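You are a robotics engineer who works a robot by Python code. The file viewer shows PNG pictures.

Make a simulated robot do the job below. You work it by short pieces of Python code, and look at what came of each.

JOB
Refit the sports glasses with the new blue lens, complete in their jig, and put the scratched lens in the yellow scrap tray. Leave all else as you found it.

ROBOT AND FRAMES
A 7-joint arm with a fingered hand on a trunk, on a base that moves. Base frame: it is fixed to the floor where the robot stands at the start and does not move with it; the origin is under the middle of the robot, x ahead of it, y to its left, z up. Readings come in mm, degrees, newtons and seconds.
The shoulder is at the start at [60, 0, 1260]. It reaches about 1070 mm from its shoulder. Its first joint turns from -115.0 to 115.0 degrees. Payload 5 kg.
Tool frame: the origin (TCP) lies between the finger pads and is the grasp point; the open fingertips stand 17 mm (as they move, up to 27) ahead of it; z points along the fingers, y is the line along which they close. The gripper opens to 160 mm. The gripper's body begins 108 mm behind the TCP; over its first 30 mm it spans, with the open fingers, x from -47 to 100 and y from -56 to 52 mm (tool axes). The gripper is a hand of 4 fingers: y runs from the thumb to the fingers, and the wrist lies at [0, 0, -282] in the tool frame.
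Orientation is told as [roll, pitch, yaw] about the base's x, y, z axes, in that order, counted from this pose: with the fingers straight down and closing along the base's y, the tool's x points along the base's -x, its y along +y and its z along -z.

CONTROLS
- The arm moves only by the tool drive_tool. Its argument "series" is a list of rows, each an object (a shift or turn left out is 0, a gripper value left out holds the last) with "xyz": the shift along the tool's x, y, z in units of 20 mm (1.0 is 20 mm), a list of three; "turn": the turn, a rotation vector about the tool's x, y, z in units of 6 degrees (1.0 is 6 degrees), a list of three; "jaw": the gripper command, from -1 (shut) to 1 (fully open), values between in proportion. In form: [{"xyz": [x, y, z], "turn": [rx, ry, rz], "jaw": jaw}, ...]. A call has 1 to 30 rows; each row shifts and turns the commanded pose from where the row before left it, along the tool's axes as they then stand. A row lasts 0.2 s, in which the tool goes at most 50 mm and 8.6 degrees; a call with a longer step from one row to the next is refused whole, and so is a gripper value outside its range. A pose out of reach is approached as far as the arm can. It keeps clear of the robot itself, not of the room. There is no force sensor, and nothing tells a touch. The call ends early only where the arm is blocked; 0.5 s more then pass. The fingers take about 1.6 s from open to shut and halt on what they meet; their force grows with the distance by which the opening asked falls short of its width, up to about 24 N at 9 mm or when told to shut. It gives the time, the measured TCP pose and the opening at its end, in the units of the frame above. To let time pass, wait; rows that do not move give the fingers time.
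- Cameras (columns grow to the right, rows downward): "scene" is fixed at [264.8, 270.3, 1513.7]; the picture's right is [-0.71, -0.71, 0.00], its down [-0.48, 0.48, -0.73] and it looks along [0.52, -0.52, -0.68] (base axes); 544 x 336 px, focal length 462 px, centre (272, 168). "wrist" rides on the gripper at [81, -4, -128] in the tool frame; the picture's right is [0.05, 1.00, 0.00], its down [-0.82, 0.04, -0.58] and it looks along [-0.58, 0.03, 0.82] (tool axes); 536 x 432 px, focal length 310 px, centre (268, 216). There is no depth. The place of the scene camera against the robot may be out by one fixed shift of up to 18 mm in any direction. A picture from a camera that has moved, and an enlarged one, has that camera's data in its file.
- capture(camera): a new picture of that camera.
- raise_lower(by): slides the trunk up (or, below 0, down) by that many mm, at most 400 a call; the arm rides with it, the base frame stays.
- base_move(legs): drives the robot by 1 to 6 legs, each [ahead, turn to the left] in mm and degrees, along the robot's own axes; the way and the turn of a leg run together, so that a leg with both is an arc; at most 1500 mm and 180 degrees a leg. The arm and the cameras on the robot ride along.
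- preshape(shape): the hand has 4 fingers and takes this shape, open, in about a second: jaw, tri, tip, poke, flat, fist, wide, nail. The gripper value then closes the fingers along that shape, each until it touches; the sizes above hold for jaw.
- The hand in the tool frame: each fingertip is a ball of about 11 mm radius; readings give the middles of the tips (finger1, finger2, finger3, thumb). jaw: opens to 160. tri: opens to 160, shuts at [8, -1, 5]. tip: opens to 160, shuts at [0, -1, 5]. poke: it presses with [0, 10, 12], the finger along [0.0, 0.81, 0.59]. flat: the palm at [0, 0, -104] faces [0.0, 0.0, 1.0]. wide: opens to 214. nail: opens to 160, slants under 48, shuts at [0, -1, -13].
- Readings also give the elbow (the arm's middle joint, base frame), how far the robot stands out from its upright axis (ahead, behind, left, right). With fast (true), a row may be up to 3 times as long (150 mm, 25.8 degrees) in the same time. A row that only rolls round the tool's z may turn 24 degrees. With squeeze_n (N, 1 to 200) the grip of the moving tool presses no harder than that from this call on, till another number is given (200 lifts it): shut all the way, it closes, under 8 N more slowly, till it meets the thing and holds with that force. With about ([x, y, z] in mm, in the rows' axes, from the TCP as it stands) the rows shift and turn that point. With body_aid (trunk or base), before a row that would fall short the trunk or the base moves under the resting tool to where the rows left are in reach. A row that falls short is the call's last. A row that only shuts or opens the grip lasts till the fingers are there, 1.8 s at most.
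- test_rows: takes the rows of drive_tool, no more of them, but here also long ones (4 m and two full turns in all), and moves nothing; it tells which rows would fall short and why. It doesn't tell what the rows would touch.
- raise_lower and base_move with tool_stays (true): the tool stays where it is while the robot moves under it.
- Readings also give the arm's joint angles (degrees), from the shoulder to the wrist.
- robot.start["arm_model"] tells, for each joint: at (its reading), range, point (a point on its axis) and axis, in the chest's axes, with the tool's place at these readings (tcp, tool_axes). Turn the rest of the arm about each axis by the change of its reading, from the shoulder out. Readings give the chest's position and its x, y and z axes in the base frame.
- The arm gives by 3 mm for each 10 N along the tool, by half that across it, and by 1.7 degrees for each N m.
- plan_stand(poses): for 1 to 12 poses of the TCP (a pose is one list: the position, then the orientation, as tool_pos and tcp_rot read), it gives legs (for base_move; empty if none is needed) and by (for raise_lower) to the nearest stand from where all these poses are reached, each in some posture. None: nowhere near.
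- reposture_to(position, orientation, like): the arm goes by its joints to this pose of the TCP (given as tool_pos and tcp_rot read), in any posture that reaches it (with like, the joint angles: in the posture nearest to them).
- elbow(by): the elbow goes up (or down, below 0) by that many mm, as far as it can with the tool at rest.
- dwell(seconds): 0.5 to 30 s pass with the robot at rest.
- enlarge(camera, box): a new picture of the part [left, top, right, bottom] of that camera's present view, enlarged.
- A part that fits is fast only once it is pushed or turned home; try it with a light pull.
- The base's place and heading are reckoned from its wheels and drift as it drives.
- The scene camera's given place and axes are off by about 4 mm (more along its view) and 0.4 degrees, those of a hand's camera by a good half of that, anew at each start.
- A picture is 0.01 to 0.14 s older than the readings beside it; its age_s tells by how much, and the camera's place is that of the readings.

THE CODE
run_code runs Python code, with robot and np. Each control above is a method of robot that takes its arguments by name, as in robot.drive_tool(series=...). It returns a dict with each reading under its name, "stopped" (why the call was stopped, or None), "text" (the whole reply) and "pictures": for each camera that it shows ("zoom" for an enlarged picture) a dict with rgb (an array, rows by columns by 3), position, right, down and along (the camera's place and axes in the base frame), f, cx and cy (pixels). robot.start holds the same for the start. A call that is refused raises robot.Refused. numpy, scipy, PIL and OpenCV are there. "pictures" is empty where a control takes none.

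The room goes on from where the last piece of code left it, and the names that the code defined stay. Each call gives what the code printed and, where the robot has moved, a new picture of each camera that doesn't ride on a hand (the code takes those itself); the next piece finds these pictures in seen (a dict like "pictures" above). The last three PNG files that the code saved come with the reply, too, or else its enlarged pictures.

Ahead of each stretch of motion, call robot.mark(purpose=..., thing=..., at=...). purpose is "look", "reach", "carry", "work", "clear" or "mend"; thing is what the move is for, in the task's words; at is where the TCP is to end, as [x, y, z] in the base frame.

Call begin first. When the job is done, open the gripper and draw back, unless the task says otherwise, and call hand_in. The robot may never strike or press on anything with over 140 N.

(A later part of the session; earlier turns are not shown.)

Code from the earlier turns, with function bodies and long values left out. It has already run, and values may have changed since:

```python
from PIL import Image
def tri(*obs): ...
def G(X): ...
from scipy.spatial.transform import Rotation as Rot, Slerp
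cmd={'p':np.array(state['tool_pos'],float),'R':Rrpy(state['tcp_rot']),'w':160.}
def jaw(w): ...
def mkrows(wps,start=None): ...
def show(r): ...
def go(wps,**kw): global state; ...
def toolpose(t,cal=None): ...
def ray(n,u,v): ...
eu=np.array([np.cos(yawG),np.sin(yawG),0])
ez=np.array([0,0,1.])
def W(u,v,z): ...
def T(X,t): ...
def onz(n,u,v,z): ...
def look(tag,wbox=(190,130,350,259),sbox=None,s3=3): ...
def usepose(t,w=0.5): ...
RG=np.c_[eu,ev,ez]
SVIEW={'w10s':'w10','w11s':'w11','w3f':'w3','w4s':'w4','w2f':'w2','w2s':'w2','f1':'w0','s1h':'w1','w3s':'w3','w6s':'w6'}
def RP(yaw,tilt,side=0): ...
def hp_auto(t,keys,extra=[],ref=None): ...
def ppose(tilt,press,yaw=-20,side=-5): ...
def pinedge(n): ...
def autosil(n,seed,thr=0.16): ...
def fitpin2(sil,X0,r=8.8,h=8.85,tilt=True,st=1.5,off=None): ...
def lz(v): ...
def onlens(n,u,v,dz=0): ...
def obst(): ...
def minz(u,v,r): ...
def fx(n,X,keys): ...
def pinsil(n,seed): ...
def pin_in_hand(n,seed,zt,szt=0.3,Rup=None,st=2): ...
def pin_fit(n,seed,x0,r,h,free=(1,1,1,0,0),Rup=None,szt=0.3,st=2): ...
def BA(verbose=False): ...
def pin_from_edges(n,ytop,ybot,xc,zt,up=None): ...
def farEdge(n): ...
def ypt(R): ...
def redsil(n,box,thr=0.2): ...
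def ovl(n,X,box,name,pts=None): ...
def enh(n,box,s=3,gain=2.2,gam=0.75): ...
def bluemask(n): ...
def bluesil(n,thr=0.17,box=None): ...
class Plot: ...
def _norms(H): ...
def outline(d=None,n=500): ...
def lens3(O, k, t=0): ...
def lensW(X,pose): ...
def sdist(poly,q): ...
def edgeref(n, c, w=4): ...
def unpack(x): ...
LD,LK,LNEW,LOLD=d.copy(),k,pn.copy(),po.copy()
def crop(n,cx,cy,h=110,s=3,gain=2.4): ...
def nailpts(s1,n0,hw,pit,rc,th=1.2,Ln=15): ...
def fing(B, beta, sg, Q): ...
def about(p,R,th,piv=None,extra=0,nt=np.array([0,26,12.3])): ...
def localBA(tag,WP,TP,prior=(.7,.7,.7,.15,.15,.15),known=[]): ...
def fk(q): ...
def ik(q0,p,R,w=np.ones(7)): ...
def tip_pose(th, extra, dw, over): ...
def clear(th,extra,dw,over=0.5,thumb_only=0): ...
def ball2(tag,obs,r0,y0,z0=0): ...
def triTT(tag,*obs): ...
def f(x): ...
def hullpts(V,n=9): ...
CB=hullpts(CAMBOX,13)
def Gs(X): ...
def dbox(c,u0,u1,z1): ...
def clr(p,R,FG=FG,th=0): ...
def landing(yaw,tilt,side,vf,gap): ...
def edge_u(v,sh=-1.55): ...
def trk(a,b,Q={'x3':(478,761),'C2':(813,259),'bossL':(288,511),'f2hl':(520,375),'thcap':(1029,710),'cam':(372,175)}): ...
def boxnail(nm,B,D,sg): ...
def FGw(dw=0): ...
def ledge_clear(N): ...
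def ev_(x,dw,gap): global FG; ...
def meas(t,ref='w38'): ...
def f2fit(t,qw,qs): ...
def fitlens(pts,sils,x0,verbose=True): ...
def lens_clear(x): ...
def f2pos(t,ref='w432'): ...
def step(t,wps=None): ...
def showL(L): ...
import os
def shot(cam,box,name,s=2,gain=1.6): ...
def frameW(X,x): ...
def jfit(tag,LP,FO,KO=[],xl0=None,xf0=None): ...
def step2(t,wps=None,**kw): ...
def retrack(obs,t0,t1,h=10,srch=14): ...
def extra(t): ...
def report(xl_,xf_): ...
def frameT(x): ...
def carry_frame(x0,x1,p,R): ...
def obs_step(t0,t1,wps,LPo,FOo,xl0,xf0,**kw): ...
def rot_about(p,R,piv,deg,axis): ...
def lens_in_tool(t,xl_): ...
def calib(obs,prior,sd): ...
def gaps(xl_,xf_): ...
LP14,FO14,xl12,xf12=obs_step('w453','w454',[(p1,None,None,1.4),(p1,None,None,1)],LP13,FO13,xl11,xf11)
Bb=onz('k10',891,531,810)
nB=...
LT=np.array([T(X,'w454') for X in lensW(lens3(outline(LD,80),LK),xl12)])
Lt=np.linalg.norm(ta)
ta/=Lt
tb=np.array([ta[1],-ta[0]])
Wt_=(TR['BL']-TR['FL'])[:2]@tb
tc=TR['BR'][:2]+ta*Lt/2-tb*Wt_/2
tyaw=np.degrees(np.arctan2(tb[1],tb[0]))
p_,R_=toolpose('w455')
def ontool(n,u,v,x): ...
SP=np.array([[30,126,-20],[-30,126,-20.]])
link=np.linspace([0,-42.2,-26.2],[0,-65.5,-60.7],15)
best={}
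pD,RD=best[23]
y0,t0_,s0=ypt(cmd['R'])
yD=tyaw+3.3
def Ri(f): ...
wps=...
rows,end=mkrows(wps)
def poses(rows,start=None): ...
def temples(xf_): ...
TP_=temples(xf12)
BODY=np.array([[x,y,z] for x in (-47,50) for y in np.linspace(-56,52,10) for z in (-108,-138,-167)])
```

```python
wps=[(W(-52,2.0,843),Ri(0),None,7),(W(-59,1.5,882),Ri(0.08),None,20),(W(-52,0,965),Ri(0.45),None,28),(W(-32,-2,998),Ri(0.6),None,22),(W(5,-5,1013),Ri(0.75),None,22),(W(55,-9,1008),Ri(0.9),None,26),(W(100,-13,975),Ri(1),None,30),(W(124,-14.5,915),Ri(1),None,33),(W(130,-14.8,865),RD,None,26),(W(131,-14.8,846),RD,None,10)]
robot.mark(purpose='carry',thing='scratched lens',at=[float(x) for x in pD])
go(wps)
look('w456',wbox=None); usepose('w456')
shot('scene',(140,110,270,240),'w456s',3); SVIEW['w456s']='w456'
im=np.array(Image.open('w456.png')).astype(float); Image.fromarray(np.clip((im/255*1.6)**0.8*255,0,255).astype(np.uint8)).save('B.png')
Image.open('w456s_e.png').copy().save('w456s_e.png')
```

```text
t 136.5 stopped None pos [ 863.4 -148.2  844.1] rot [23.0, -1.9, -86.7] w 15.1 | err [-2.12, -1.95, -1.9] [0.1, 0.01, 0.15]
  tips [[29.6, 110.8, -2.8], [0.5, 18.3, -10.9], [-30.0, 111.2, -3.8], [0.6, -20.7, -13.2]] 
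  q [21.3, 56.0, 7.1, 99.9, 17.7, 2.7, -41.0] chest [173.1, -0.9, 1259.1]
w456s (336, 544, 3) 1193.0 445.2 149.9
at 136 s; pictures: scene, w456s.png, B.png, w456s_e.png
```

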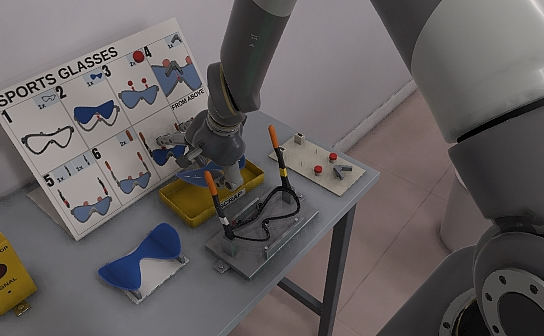

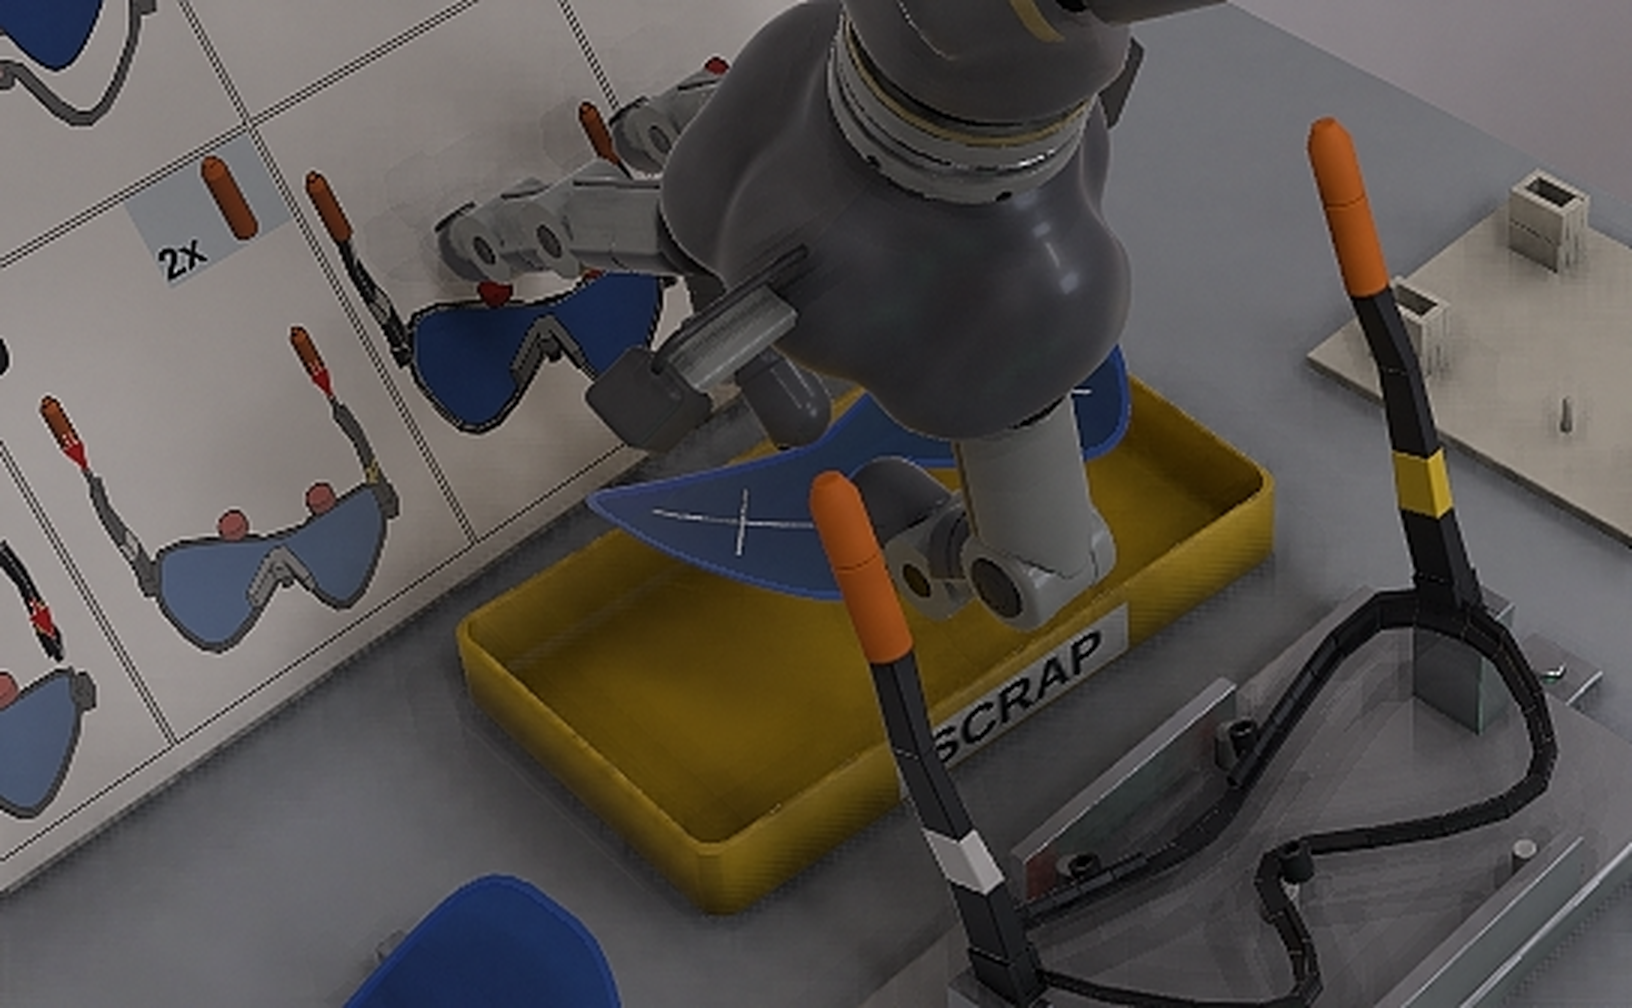

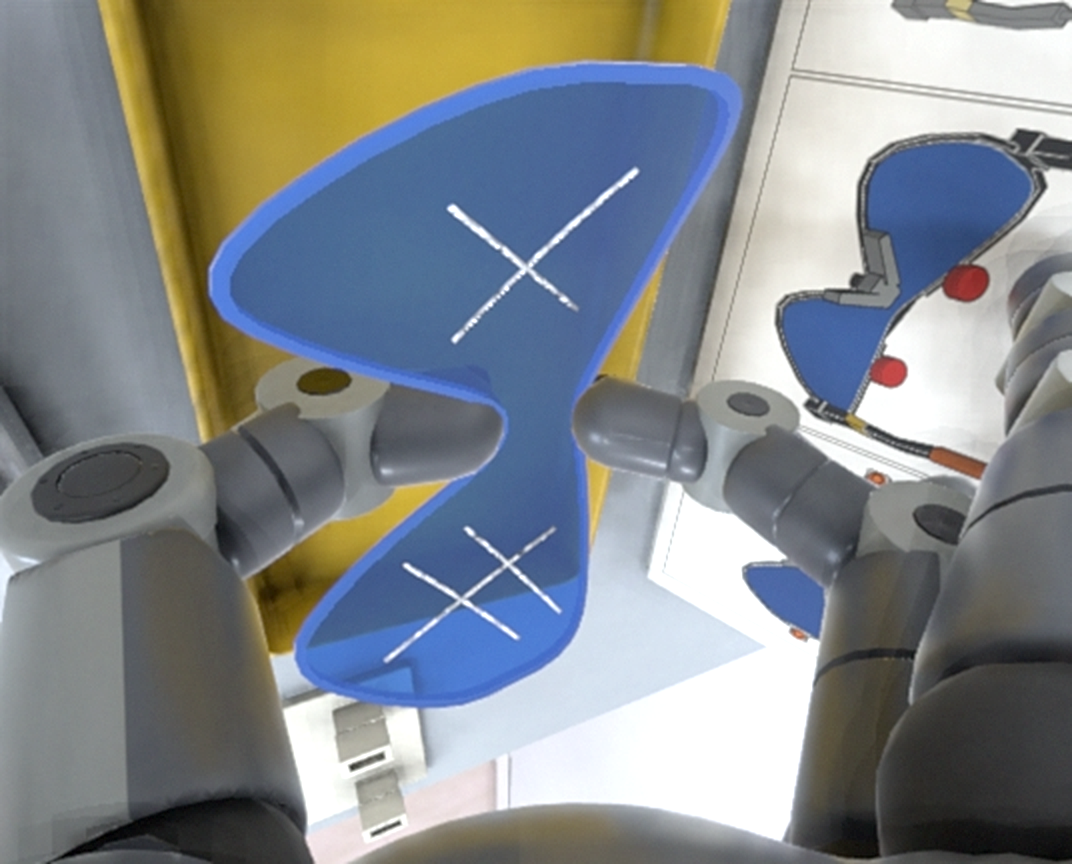

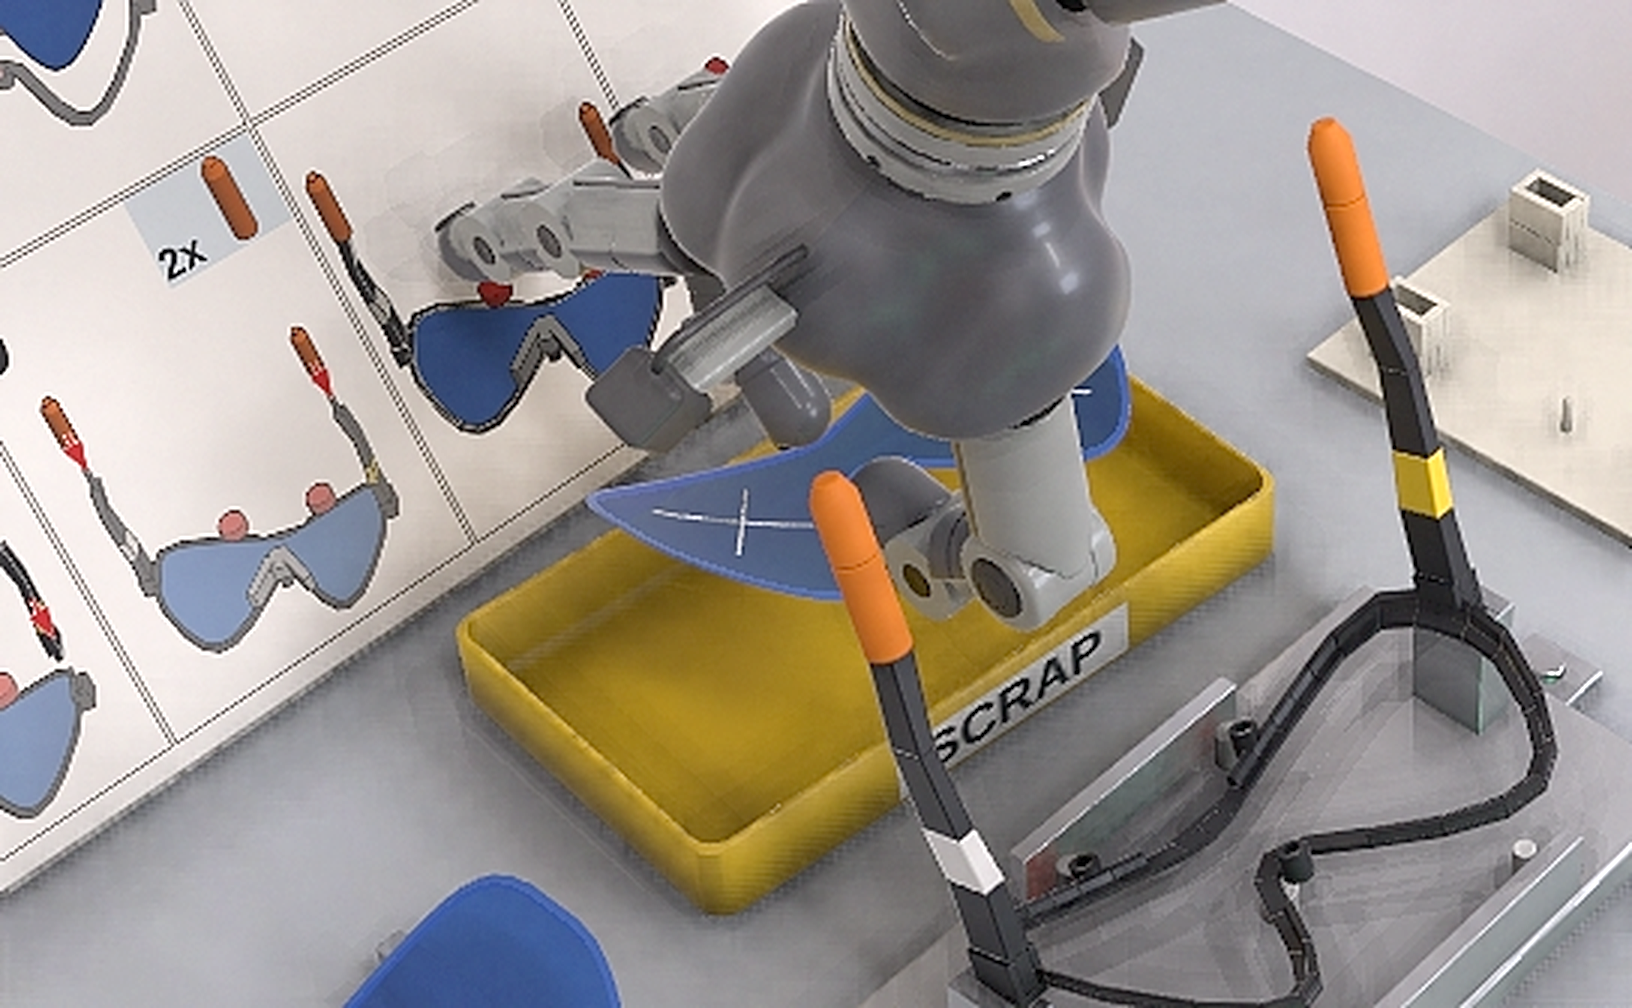

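```python
WP={'bd':[('w456',648,578),('k9',1010,210)],'r1':[('w456',966,283),('k9',495,288)],'r2':[('w456',889,371),('k9',591,260)],'grid':[('w456',793,73),('k9',476,541)],
    'x3':[('w456',527,268),('w456s',742,522)],'D1':[('w456',451,207),('w456s',739,553)],'E1':[('w456',636,171),('w456s',654,512)]}
TP={'dip':[('w456',324,381),('w456s',917,580)],'pip':[('w456',99,479),('w456s',994,587)]}
o=localBA('w456',WP,TP,prior=(1.5,1.5,1.5,.2,.2,.2))
for k in ('bd','r1','r2','grid'): print(k,(W(*o[k])-Bb)@nB)
print('FR',G(onz('w456s',1277,482,830)))
for n,u,v in (('w456',100,0),('w456',150,230),('w456',195,420),('w456',728,0),('w456',660,300),('w456',598,520)):
    X=G(onz(n,u,v,830)); print(X,(X[:2]-tc)@tb)
xl13=fitlens([('D1','w456',451,207),('D2','w456',576,309),('E1','w456',636,171),('E2','w456',455,342),('x3','w456',527,268),('A1','w456',405,565),('A2','w456',518,637),('B1','w456',466,528),('B2','w456',560,611),('C1','w456',387,661),('C2','w456',553,529),('D1','w456s',739,553),('D2','w456s',745,490),('E1','w456s',654,512),('x3','w456s',742,522)],[],np.array([128,-14,860,0,7,-5.]))
Lg=Gs(lensW(lens3(outline(LD,80),LK),xl13)); a=(Lg[:,:2]-tc)@tb; b=(Lg[:,:2]-tc)@ta; print(a.min(),a.max(),b.min(),b.max(),Lg[:,2].min(),Wt_/2,Lt/2)
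p,R=toolpose('w456'); lk=Gs(p+link@R.T); print(np.round(np.c_[(lk[:,:2]-tc)@tb,lk[:,2]][::2],1).tolist(),((p+SP@R.T-Bb)@nB)-12.5)
```

```text
w456 hand [130.75 -15.89 846.03] cmd [131.  -14.8 846. ] ypt [-1.7 23.  -2. ] d [ 0.91 -0.13  0.98 -0.05  0.02  0.05]
  bd [ 207.14 -162.13  814.18] [0.4, 0.3]
  r1 [243.23   3.22 867.69] [0.2, 0.2]
  r2 [239.62 -27.48 860.55] [0.3, 0.2]
  grid [213.06  44.95 818.82] [0.1, 0.1]
  x3 [117.07  25.94 871.68] [0.5, 0.8]
  D1 [101.99  40.05 880.19] [0.1, 0.2]
  E1 [132.82  41.55 876.65] [0.0, 0.0]
  dip [ 13.5  -42.3  -25.82] [0.3, 0.4]
  pip [ 16.43 -65.2  -60.84] [0.2, 0.3]
bd 6.080883455233603
r1 1.8804251800285252
r2 1.3559371983776973
grid 4.047593210834496
FR [  51.39 -109.18  830.  ]
[ 62.17  59.64 830.  ] -60.23454330883196
[ 58.1   24.28 830.  ] -61.11286750927141
[ 53.85 -18.92 830.  ] -61.457189320297644
[179.69  60.93 830.  ] 56.70131702846935
[175.38  -8.37 830.  ] 58.62871036284503
[164.86 -92.44 830.  ] 55.70552704553365
lens [127.06 -16.79 858.77   4.47   8.89  -3.77] sd [0.2  0.31 0.38 0.24 0.45 0.18] rms 0.6965158157455938
-50.07896847082271 31.7524692945539 -77.15894739019416 73.5770021966826 856.2257403360217 56.573007124894204 99.4905344512314
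[[-34.2, 853.7], [-39.1, 856.9], [-44.1, 860.1], [-49.1, 863.4], [-54.1, 866.6], [-59.1, 869.9], [-64.1, 873.1], [-69.1, 876.3]] [14.56 16.93]
at 136 s; pictures: none, as the robot has not moved
```

```python
p1=cmd['p']-19*ez-0.5*eu
robot.mark(purpose='carry',thing='scratched lens',at=[float(x) for x in p1])
go([(p1+6*ez,None,None,13),(p1,None,None,3.1)])
robot.mark(purpose='clear',thing='scratched lens',at=[float(x) for x in p1+35*ez])
rows=[{'jaw':jaw(24)}]
r=robot.drive_tool(series=rows); cmd['w']=24; state=r; show(r)
go([(p1+3*ez,None,31,3),(p1+12*ez-1*eu,None,36,9),(p1+35*ez-4*eu,None,None,12)])
look('w457',wbox=None); usepose('w457')
shot('scene',(140,110,270,240),'w457s',3); SVIEW['w457s']='w457'
im=np.array(Image.open('w457.png')).astype(float); Image.fromarray(np.clip((im/255*1.6)**0.8*255,0,255).astype(np.uint8)).save('B.png')
Image.open('w457s_e.png').copy().save('w457s_e.png'); os.remove('w457s.png') if False else None
```

```text
t 137.6 stopped None pos [ 864.9 -147.5  828.4] rot [22.9, -2.0, -86.7] w 15.1 | err [-0.12, -1.21, 1.4] [-0.01, 0.1, 0.15]
  tips [[29.6, 110.8, -2.8], [0.5, 18.3, -10.9], [-30.0, 111.2, -3.8], [0.6, -20.7, -13.2]] 
  q [21.6, 58.3, 7.4, 98.7, 17.6, 1.4, -40.8] chest [173.2, -0.9, 1259.1]
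t 138.7 stopped None pos [ 864.1 -146.5  826.6] rot [22.6, -2.0, -86.7] w 23.0 | err [-0.92, -0.21, -0.4] [-0.02, 0.4, 0.14]
  tips [[29.6, 110.8, -2.8], [0.3, 23.3, -11.4], [-30.0, 111.2, -3.8], [0.3, -23.9, -15.0]] 
  q [21.2, 58.3, 7.1, 98.6, 17.6, 1.9, -40.8] chest [173.3, -0.9, 1259.1]
t 140.2 stopped None pos [ 858.6 -147.9  860.3] rot [23.1, -1.9, -86.7] w 35.9 | err [-2.44, -1.26, -1.7] [0.11, -0.09, 0.16]
  tips [[30.2, 118.8, -10.7], [0.1, 27.7, -10.4], [-29.5, 119.0, -10.4], [-0.4, -32.2, -14.4]] 
  q [21.3, 53.6, 7.0, 101.7, 17.2, 3.3, -40.6] chest [173.4, -1.0, 1259.0]
w457s (336, 544, 3) 1193.0 445.2 149.9
at 140 s; pictures: scene, w457s.png, B.png, w457s_e.png
```

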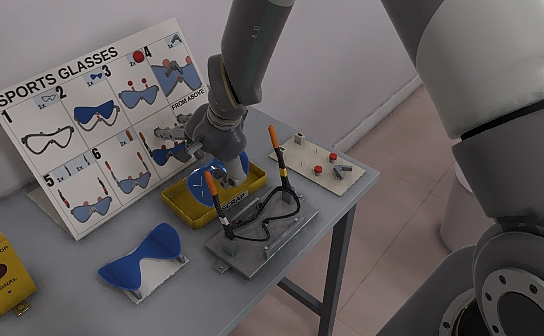

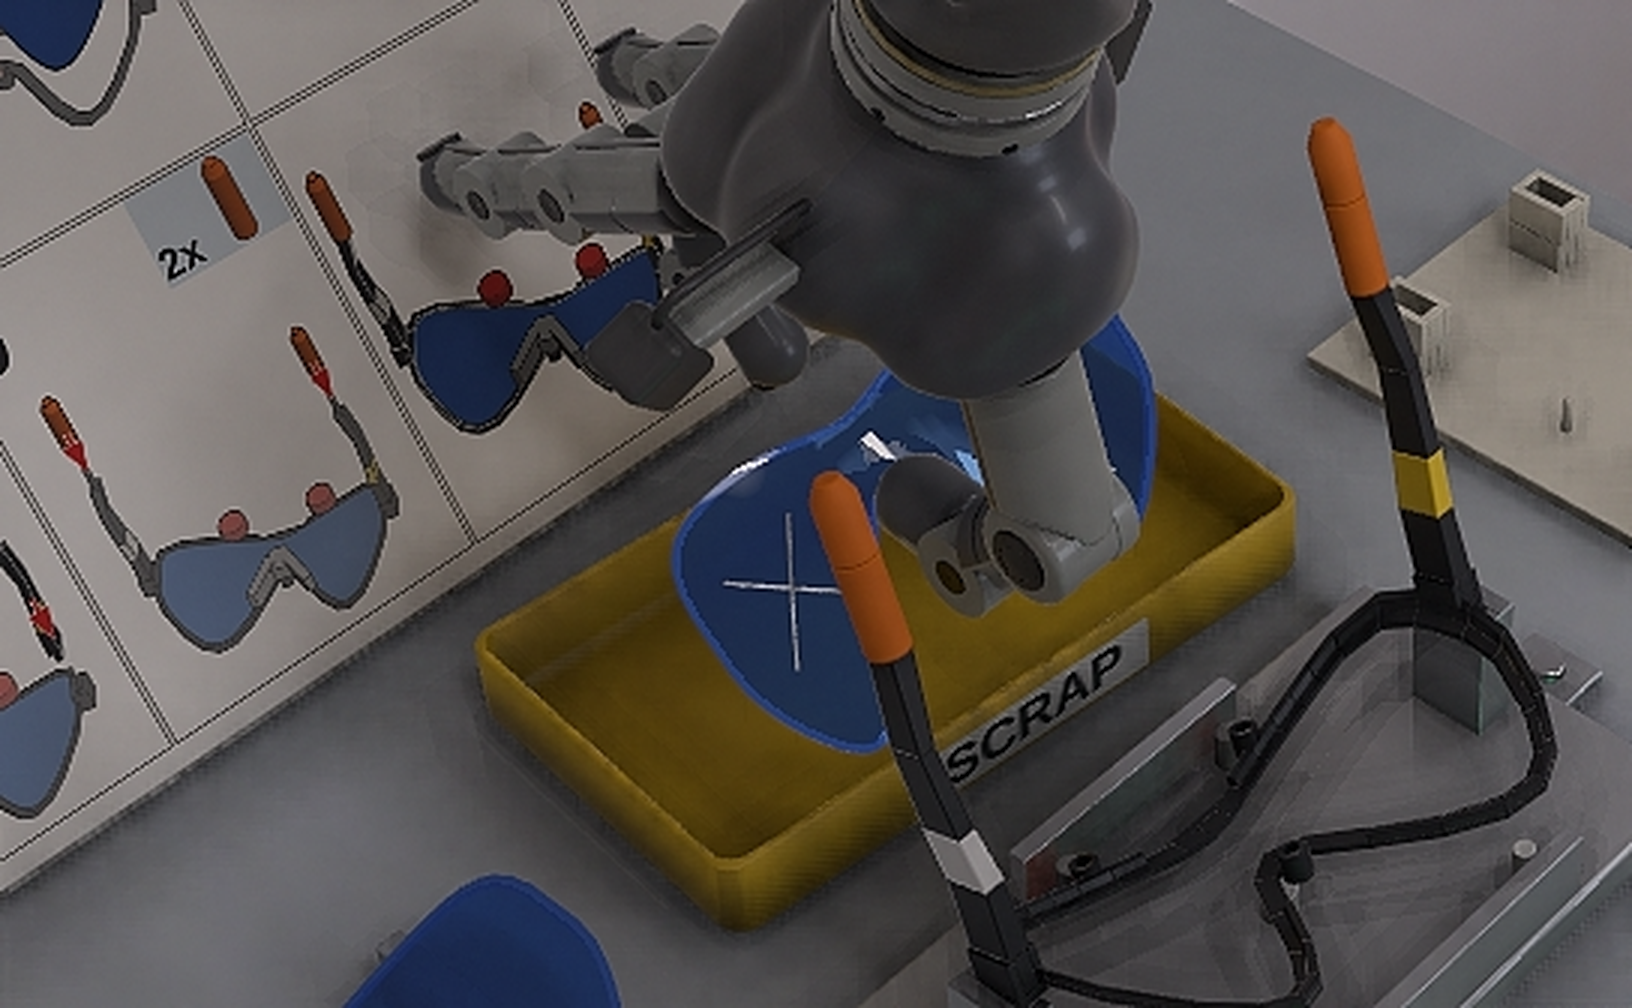

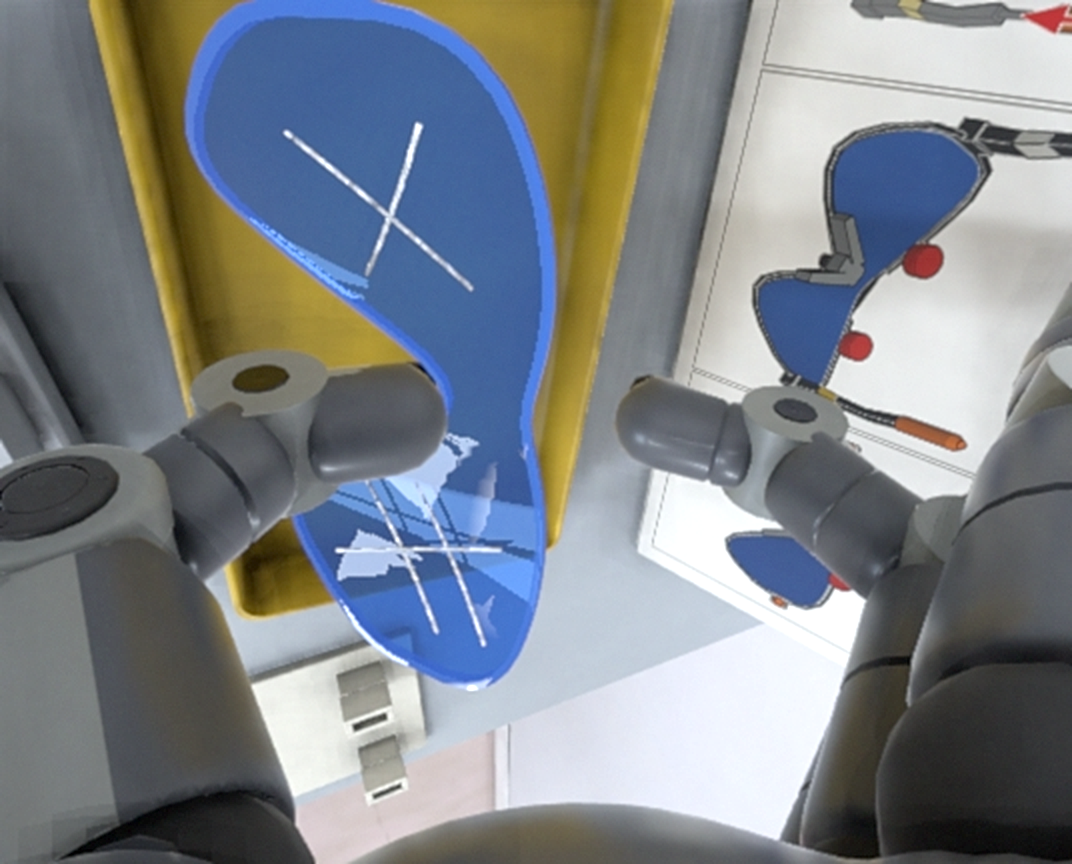

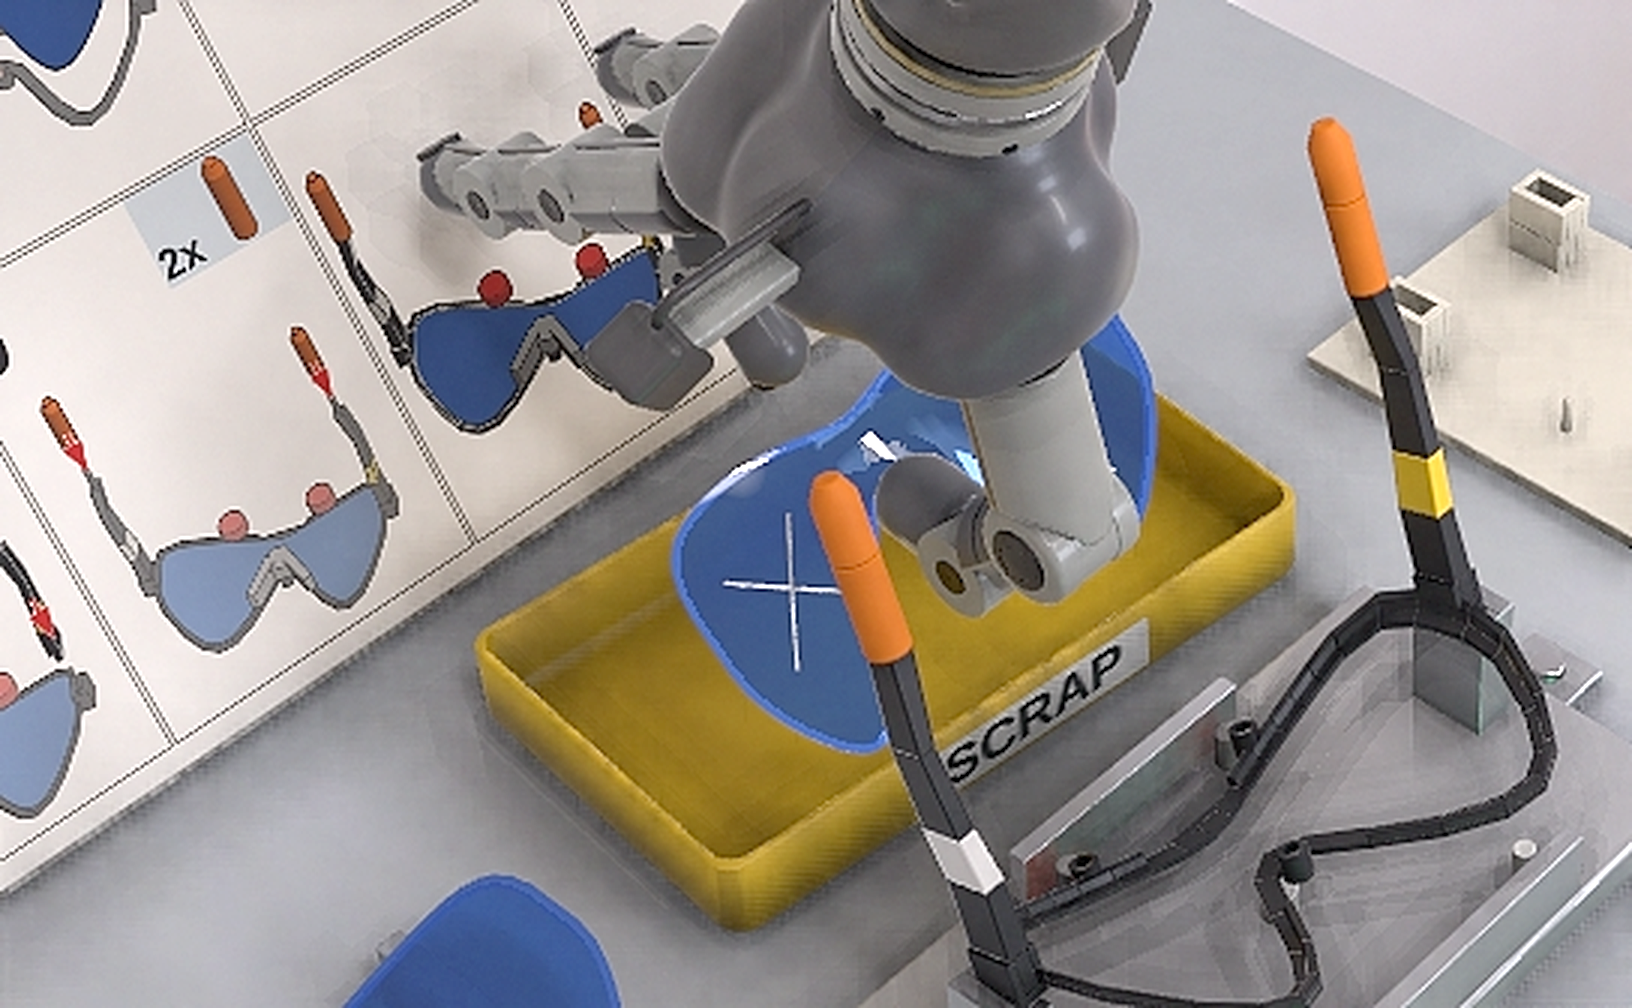

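```python
xl14=fitlens([('D1','w457',285,132),('D2','w457',472,290),('E1','w457',418,124),('E2','w457',367,275),('x3','w457',391,216),('A2','w457',436,632),('B2','w457',483,645),('C1','w457',336,551),('C2','w457',501,550),('x1','w457',406,550),('x2','w457',452,550),('D1','w457s',797,669),('D2','w457s',788,514),('E1','w457s',725,583),('x3','w457s',792,587)],[],np.array([120,-14,850,0,-40,-5.]))
TR2={k:G(onz('w457s',u,v,830)) for k,(u,v) in {'BL':(470,645),'FL':(732,875),'FR':(1300,497)}.items()}; print(TR2)
ta=(TR2['FL']-TR2['FR'])[:2]; Lt2=np.linalg.norm(ta); ta/=Lt2; tb=np.array([ta[1],-ta[0]]); tc=TR2['FL'][:2]-ta*Lt2/2+tb*Wt_/2; print(tc,Lt2,np.degrees(np.arctan2(tb[1],tb[0])))
Lg=Gs(lensW(lens3(outline(LD,80),LK),xl14)); a=(Lg[:,:2]-tc)@tb; b=(Lg[:,:2]-tc)@ta
print(a.min(),a.max(),b.min(),b.max())
for s in (1,-1):
    m=b*s>0; i=np.argmin(np.where(m,Lg[:,2],1e9)); j=np.argmin(np.where(m,a,1e9)); print('low',a[i],b[i],Lg[i,2],'front',a[j],b[j],Lg[j,2])
print(lens_in_tool('w457',xl14), G(lensW(np.array([[-12.,0,0]]),xl14)[0]),G(toolpose('w457')[0]))
p,R=toolpose('w457'); lk=Gs(p+(link+[0,-10,0])@R.T); print(np.round(np.c_[(lk[:,:2]-tc)@tb,lk[:,2]][::2],1).tolist())
X,res=tri(('w457',260,378),('w457s',950,577)); print(T(X,'w457')); X,res=tri(('w457',54,496),('w457s',1018,561)); print(T(X,'w457'))
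```

```text
lens [108.72 -12.61 872.25  -1.83 -49.02   0.47] sd [0.22 0.31 0.54 0.37 0.81 0.21] rms 1.853283327391886
{'BL': array([172.69,  78.35, 830.  ]), 'FL': array([ 60.42,  88.09, 830.  ]), 'FR': array([  42.52, -108.7 ,  830.  ])}
[107.81 -15.43] 197.60226793431627 -5.197372452159291
-51.241889780291025 12.128360980575637 -74.57509490128717 76.7746971911431
low -50.01372186057852 42.35239788771624 828.8764165635816 front -51.241889780291025 47.620319885415725 830.8762445908446
low -42.37696070071349 -47.220390214423674 831.7066407010856 front -42.70721093351894 -52.48428779557701 834.039241779355
{'back': array([  1.99,  -0.29, -21.95]), 'apex': array([  1.64, -21.68, -11.5 ]), 'tipL': array([ 46.71, -71.8 ,   2.46]), 'tipR': array([-45.26, -69.75,   3.59])} [100.85 -12.85 863.19] [125.23 -15.32 861.15]
[[-40.9, 864.8], [-45.8, 868.0], [-50.8, 871.3], [-55.8, 874.5], [-60.8, 877.7], [-65.8, 881.0], [-70.8, 884.2], [-75.8, 887.4]]
[ 15.85 -52.99 -29.54]
[ 16.62 -69.29 -64.75]
at 140 s; pictures: none, as the robot has not moved
```

```python
c0=cmd['p'].copy()
p1=c0-21*ez+0.5*eu; p2=p1-9*ez+3.5*eu; p3=p2-6.5*eu+1.5*ez; p4=p3+20*ez-6*eu
robot.mark(purpose='carry',thing='scratched lens',at=[float(x) for x in p2])
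go([(p1,None,None,7.1),(p2,None,None,3.3),(p3,None,None,3.4),(p3,None,None,1),(p4,None,None,11)])
look('w458',wbox=None); usepose('w458')
shot('scene',(140,110,270,240),'w458s',3); SVIEW['w458s']='w458'
im=np.array(Image.open('w458.png')).astype(float); Image.fromarray(np.clip((im/255*1.6)**0.8*255,0,255).astype(np.uint8)).save('B.png')
os.remove('w458s.png'); os.remove('w458.png')
```

```text
t 143.1 stopped None pos [ 850.3 -149.4  853.5] rot [23.1, -1.9, -86.7] w 35.3 | err [-2.27, -2.02, 0.0] [0.11, -0.09, 0.16]
  tips [[29.8, 125.2, -14.7], [0.1, 27.7, -10.4], [-29.9, 125.0, -15.7], [0.5, -30.6, -14.5]] 
  q [22.7, 54.1, 8.1, 102.9, 16.7, 1.4, -40.2] chest [173.4, -1.0, 1259.0]
w458s (336, 544, 3) 1193.0 445.2 149.9
at 143 s; pictures: scene, w458s_e.png, B.png
```

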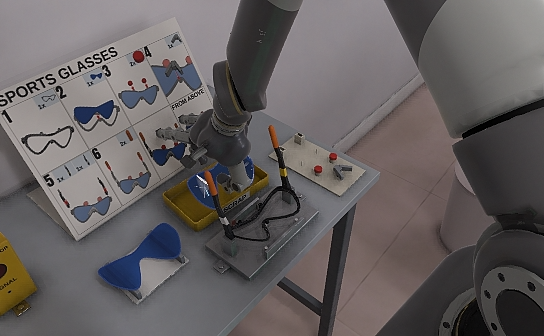

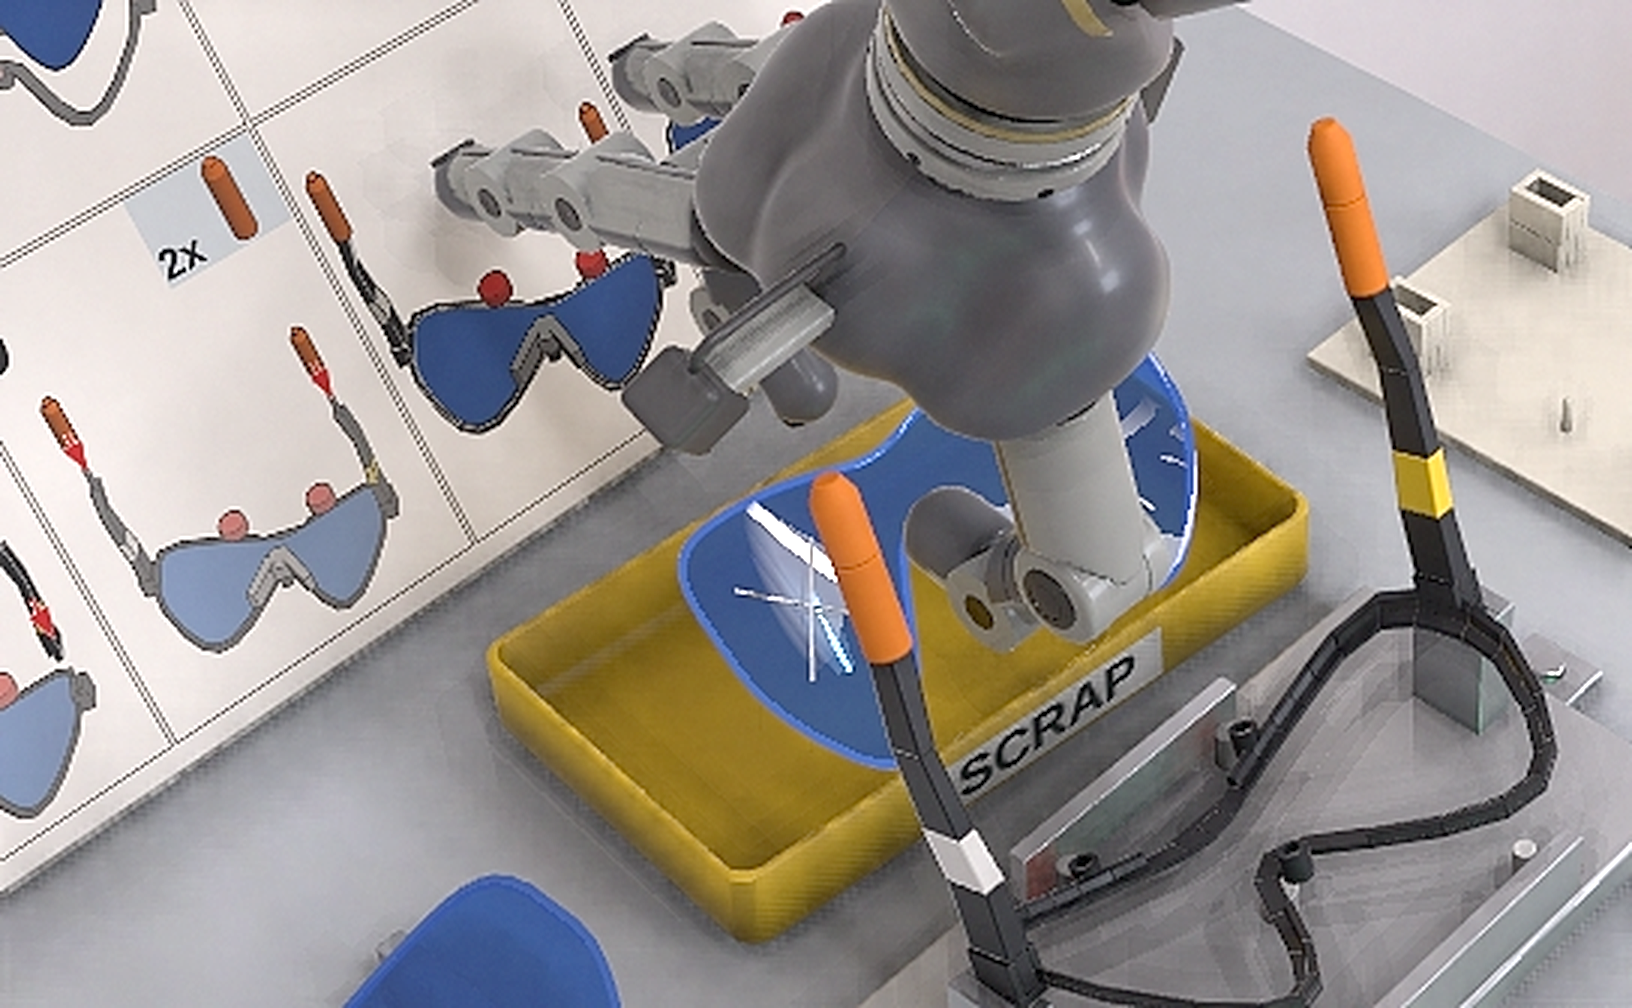

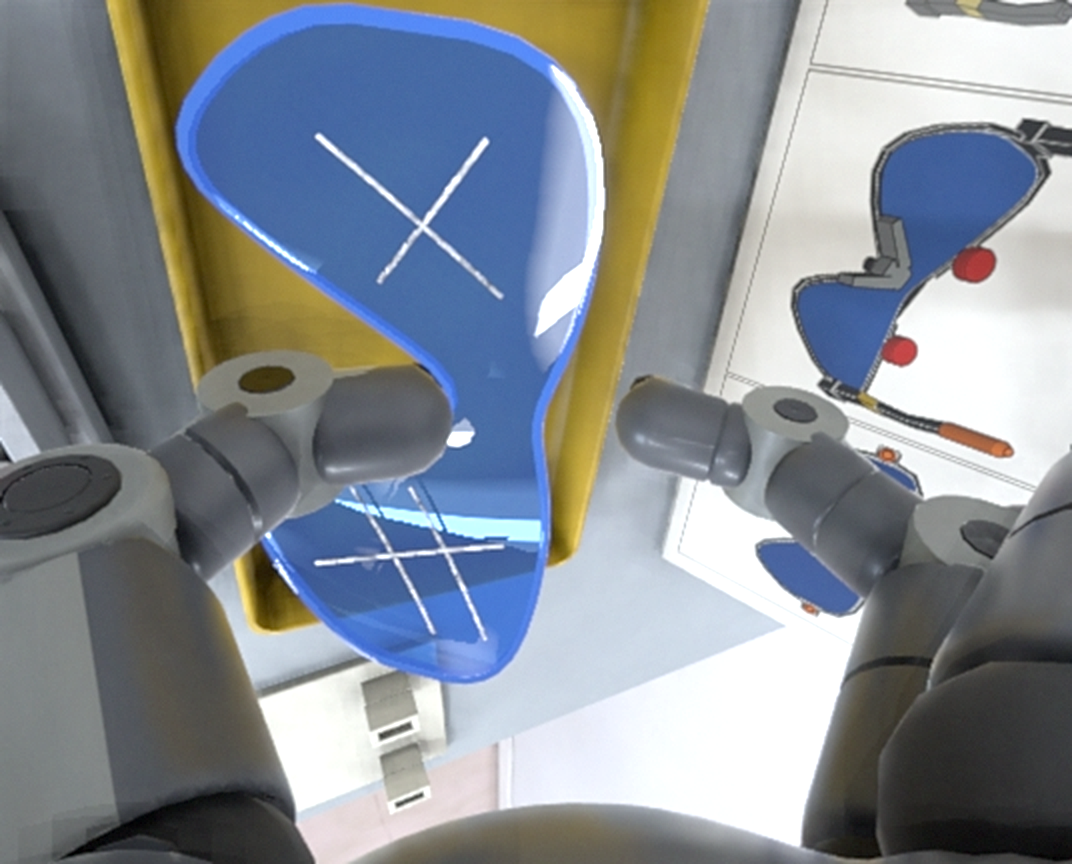

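```python
xl15=fitlens([('D1','w458',316,134),('D2','w458',502,297),('E1','w458',487,140),('E2','w458',379,282),('x3','w458',424,225),('A2','w458',432,632),('B2','w458',486,639),('B1','w458',412,488),('C1','w458',316,563),('C2','w458',503,547),('x1','w458',395,555),('x2','w458',444,551),('D1','w458s',812,680),('D2','w458s',812,545),('E1','w458s',735,591),('x3','w458s',812,604)],[],xl14)
TR2={k:G(onz('w458s',u,v,830)) for k,(u,v) in {'BL':(481,656),'FL':(745,886),'FR':(1313,504)}.items()}; print(TR2)
ta=(TR2['FL']-TR2['FR'])[:2]; Lt2=np.linalg.norm(ta); ta/=Lt2; tb=np.array([ta[1],-ta[0]]); tc=TR2['FL'][:2]-ta*Lt2/2+tb*Wt_/2; print(tc,Lt2,np.degrees(np.arctan2(tb[1],tb[0])))
Lg=Gs(lensW(lens3(outline(LD,160),LK),xl15)); a=(Lg[:,:2]-tc)@tb; b=(Lg[:,:2]-tc)@ta
print(a.min(),a.max(),b.min(),b.max())
for s in (1,-1):
    m=b*s>0; i=np.argmin(np.where(m,Lg[:,2],1e9)); j=np.argmin(np.where(m,a,1e9)); print('low',a[i],b[i],Lg[i,2],'front',a[j],b[j],Lg[j,2])
print(lens_in_tool('w458',xl15), G(lensW(np.array([[-12.,0,0]]),xl15)[0]),G(toolpose('w458')[0]),G(cmd['p']))
```

```text
lens [103.04 -15.79 861.81  -1.51 -36.13  -4.63] sd [0.15 0.24 0.46 0.32 0.61 0.14] rms 1.1576673387490606
{'BL': array([167.3,  79.1, 830. ]), 'FL': array([ 55.3 ,  88.45, 830.  ]), 'FR': array([  37.92, -108.88,  830.  ])}
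[102.97 -15.18] 198.09936953237695 -5.0333940267629105
-55.84983897351298 12.621091679715642 -76.17792583809023 74.81091151487648
low -54.185671131583156 41.459246372228044 831.098191287409 front -55.84983897351298 46.81348284498029 832.2789691890081
low -53.83200731932977 -43.124804297708636 831.101429944967 front -55.45134374433896 -48.49267935867351 832.2826183878831
{'back': array([ -1.53,   2.08, -15.67]), 'apex': array([ -0.04, -21.06, -10.3 ]), 'tipL': array([ 49.05, -69.24,  -7.69]), 'tipR': array([-42.76, -74.92,  -6.71])} [ 93.38 -14.98 854.74] [116.78 -15.71 853.5 ] [118.  -14.8 853.5]
at 143 s; pictures: none, as the robot has not moved
```

```python
p1=W(133,-16,856); p2=W(132,-16,836.5); p3=W(138,-16.5,857)
robot.mark(purpose='carry',thing='scratched lens',at=[float(x) for x in p2])
go([(p1,None,None,5.1),(p2,None,None,6.6)])
look('w459',wbox=None); usepose('w459')
shot('scene',(140,110,270,240),'w459s',3); SVIEW['w459s']='w459'
im=np.array(Image.open('w459.png')).astype(float); Image.fromarray(np.clip((im/255*1.6)**0.8*255,0,255).astype(np.uint8)).save('B.png')
os.remove('w459s.png'); os.remove('w459.png')
```

```text
t 144.9 stopped None pos [ 865.1 -148.1  835. ] rot [23.1, -1.9, -86.7] w 35.1 | err [-1.52, -0.74, -1.5] [0.11, -0.09, 0.16]
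  tips [[29.8, 125.2, -14.7], [0.1, 27.7, -10.4], [-29.9, 125.0, -15.7], [0.5, -30.6, -14.5]] 
  q [21.6, 57.3, 7.4, 99.1, 16.5, 2.1, -39.9] chest [173.4, -0.9, 1259.1]
w459s (336, 544, 3) 1193.0 445.2 149.9
at 145 s; pictures: scene, w459s_e.png, B.png
```

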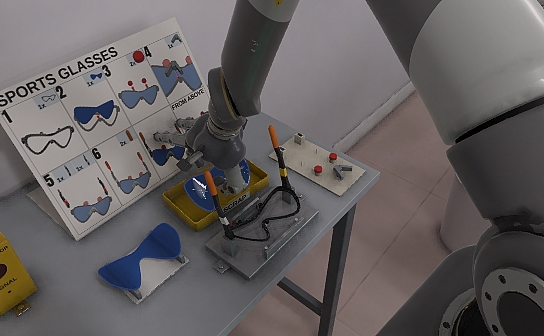

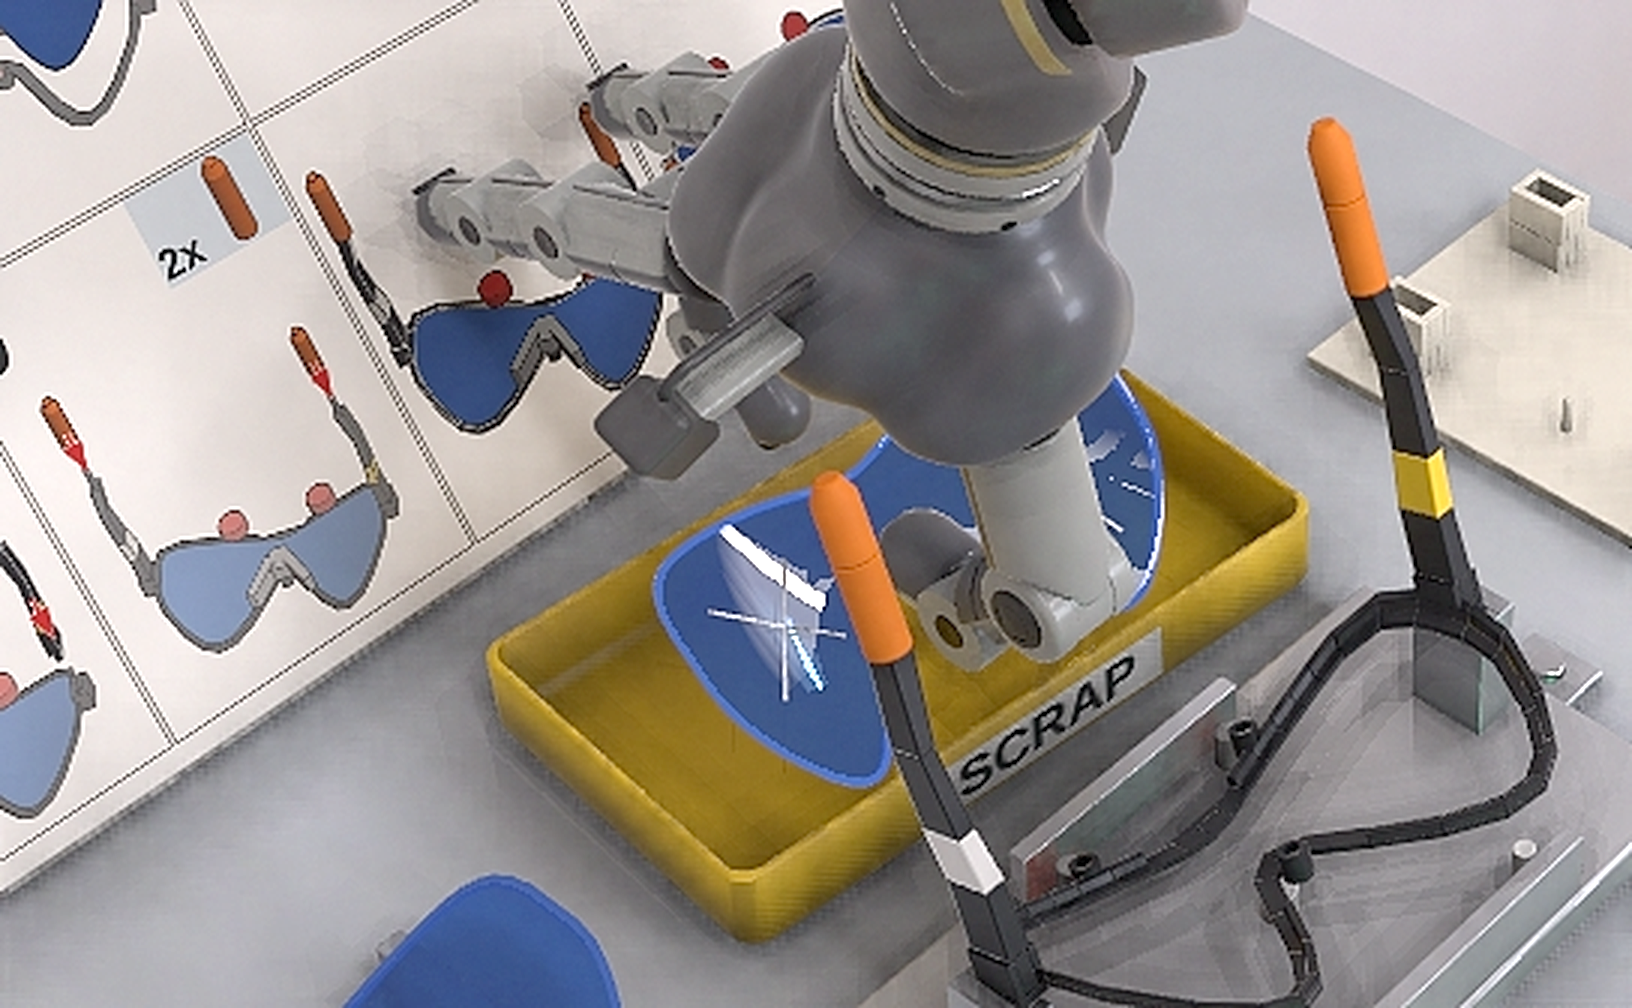

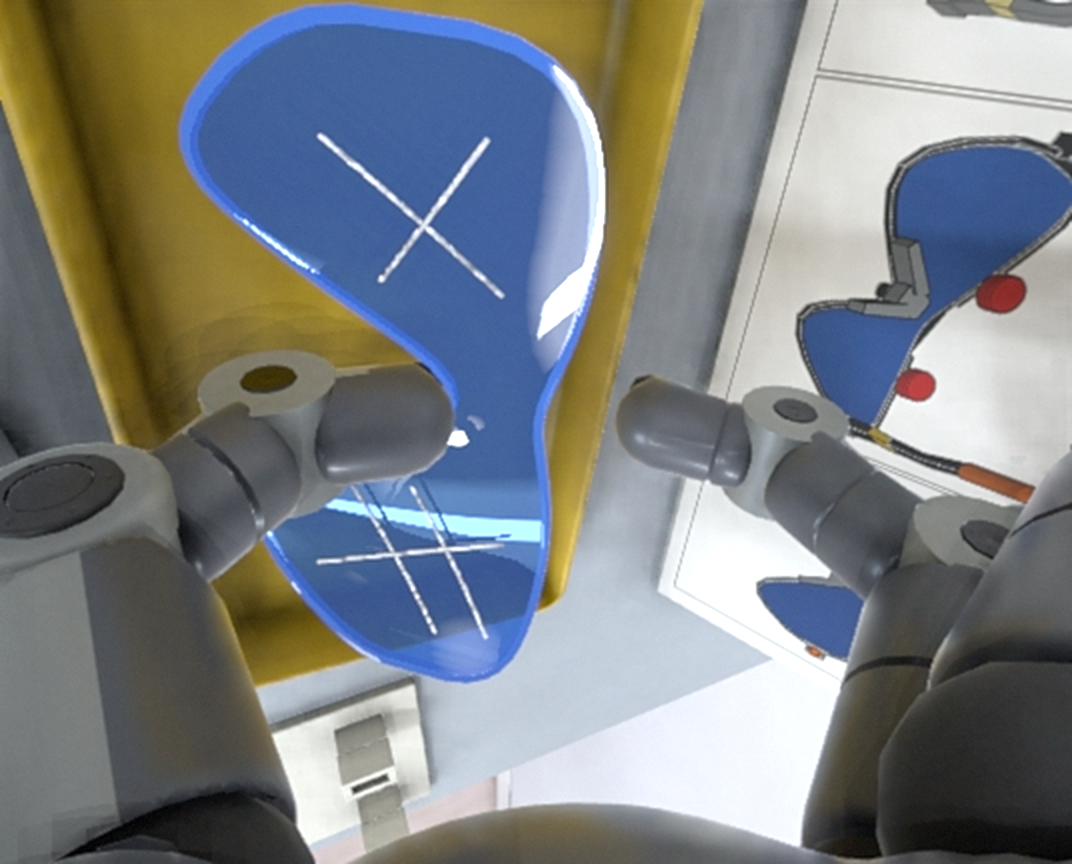

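```python
c0=cmd['p'].copy()
robot.mark(purpose='clear',thing='scratched lens',at=[float(x) for x in W(136,-16,851)])
go([(W(133,-16,837),None,39,20),(W(134,-16,841),None,42,20),(W(135,-16,845),None,45,20),(W(136,-16,849),None,48.5,20),(W(136,-16,851),None,56,20),(W(136,-16,851),None,None,20)])
look('w460',wbox=None); usepose('w460')
shot('scene',(140,110,270,240),'w460s',3); SVIEW['w460s']='w460'
im=np.array(Image.open('w460.png')).astype(float); Image.fromarray(np.clip((im/255*1.6)**0.8*255,0,255).astype(np.uint8)).save('B.png')
os.remove('w460s.png'); os.remove('w460.png')
```

```text
t 146.6 stopped None pos [ 868.8 -147.8  849.8] rot [23.1, -1.9, -86.7] w 57.2 | err [-1.81, -0.79, -1.2] [0.11, -0.09, 0.16]
  tips [[29.8, 125.2, -14.7], [0.0, 38.6, -6.0], [-29.9, 125.0, -15.7], [-0.2, -44.2, -5.5]] 
  q [20.8, 55.7, 6.6, 99.2, 16.3, 3.8, -39.7] chest [173.4, -1.0, 1259.1]
w460s (336, 544, 3) 1193.0 445.2 149.9
at 147 s; pictures: scene, w460s_e.png, B.png
```

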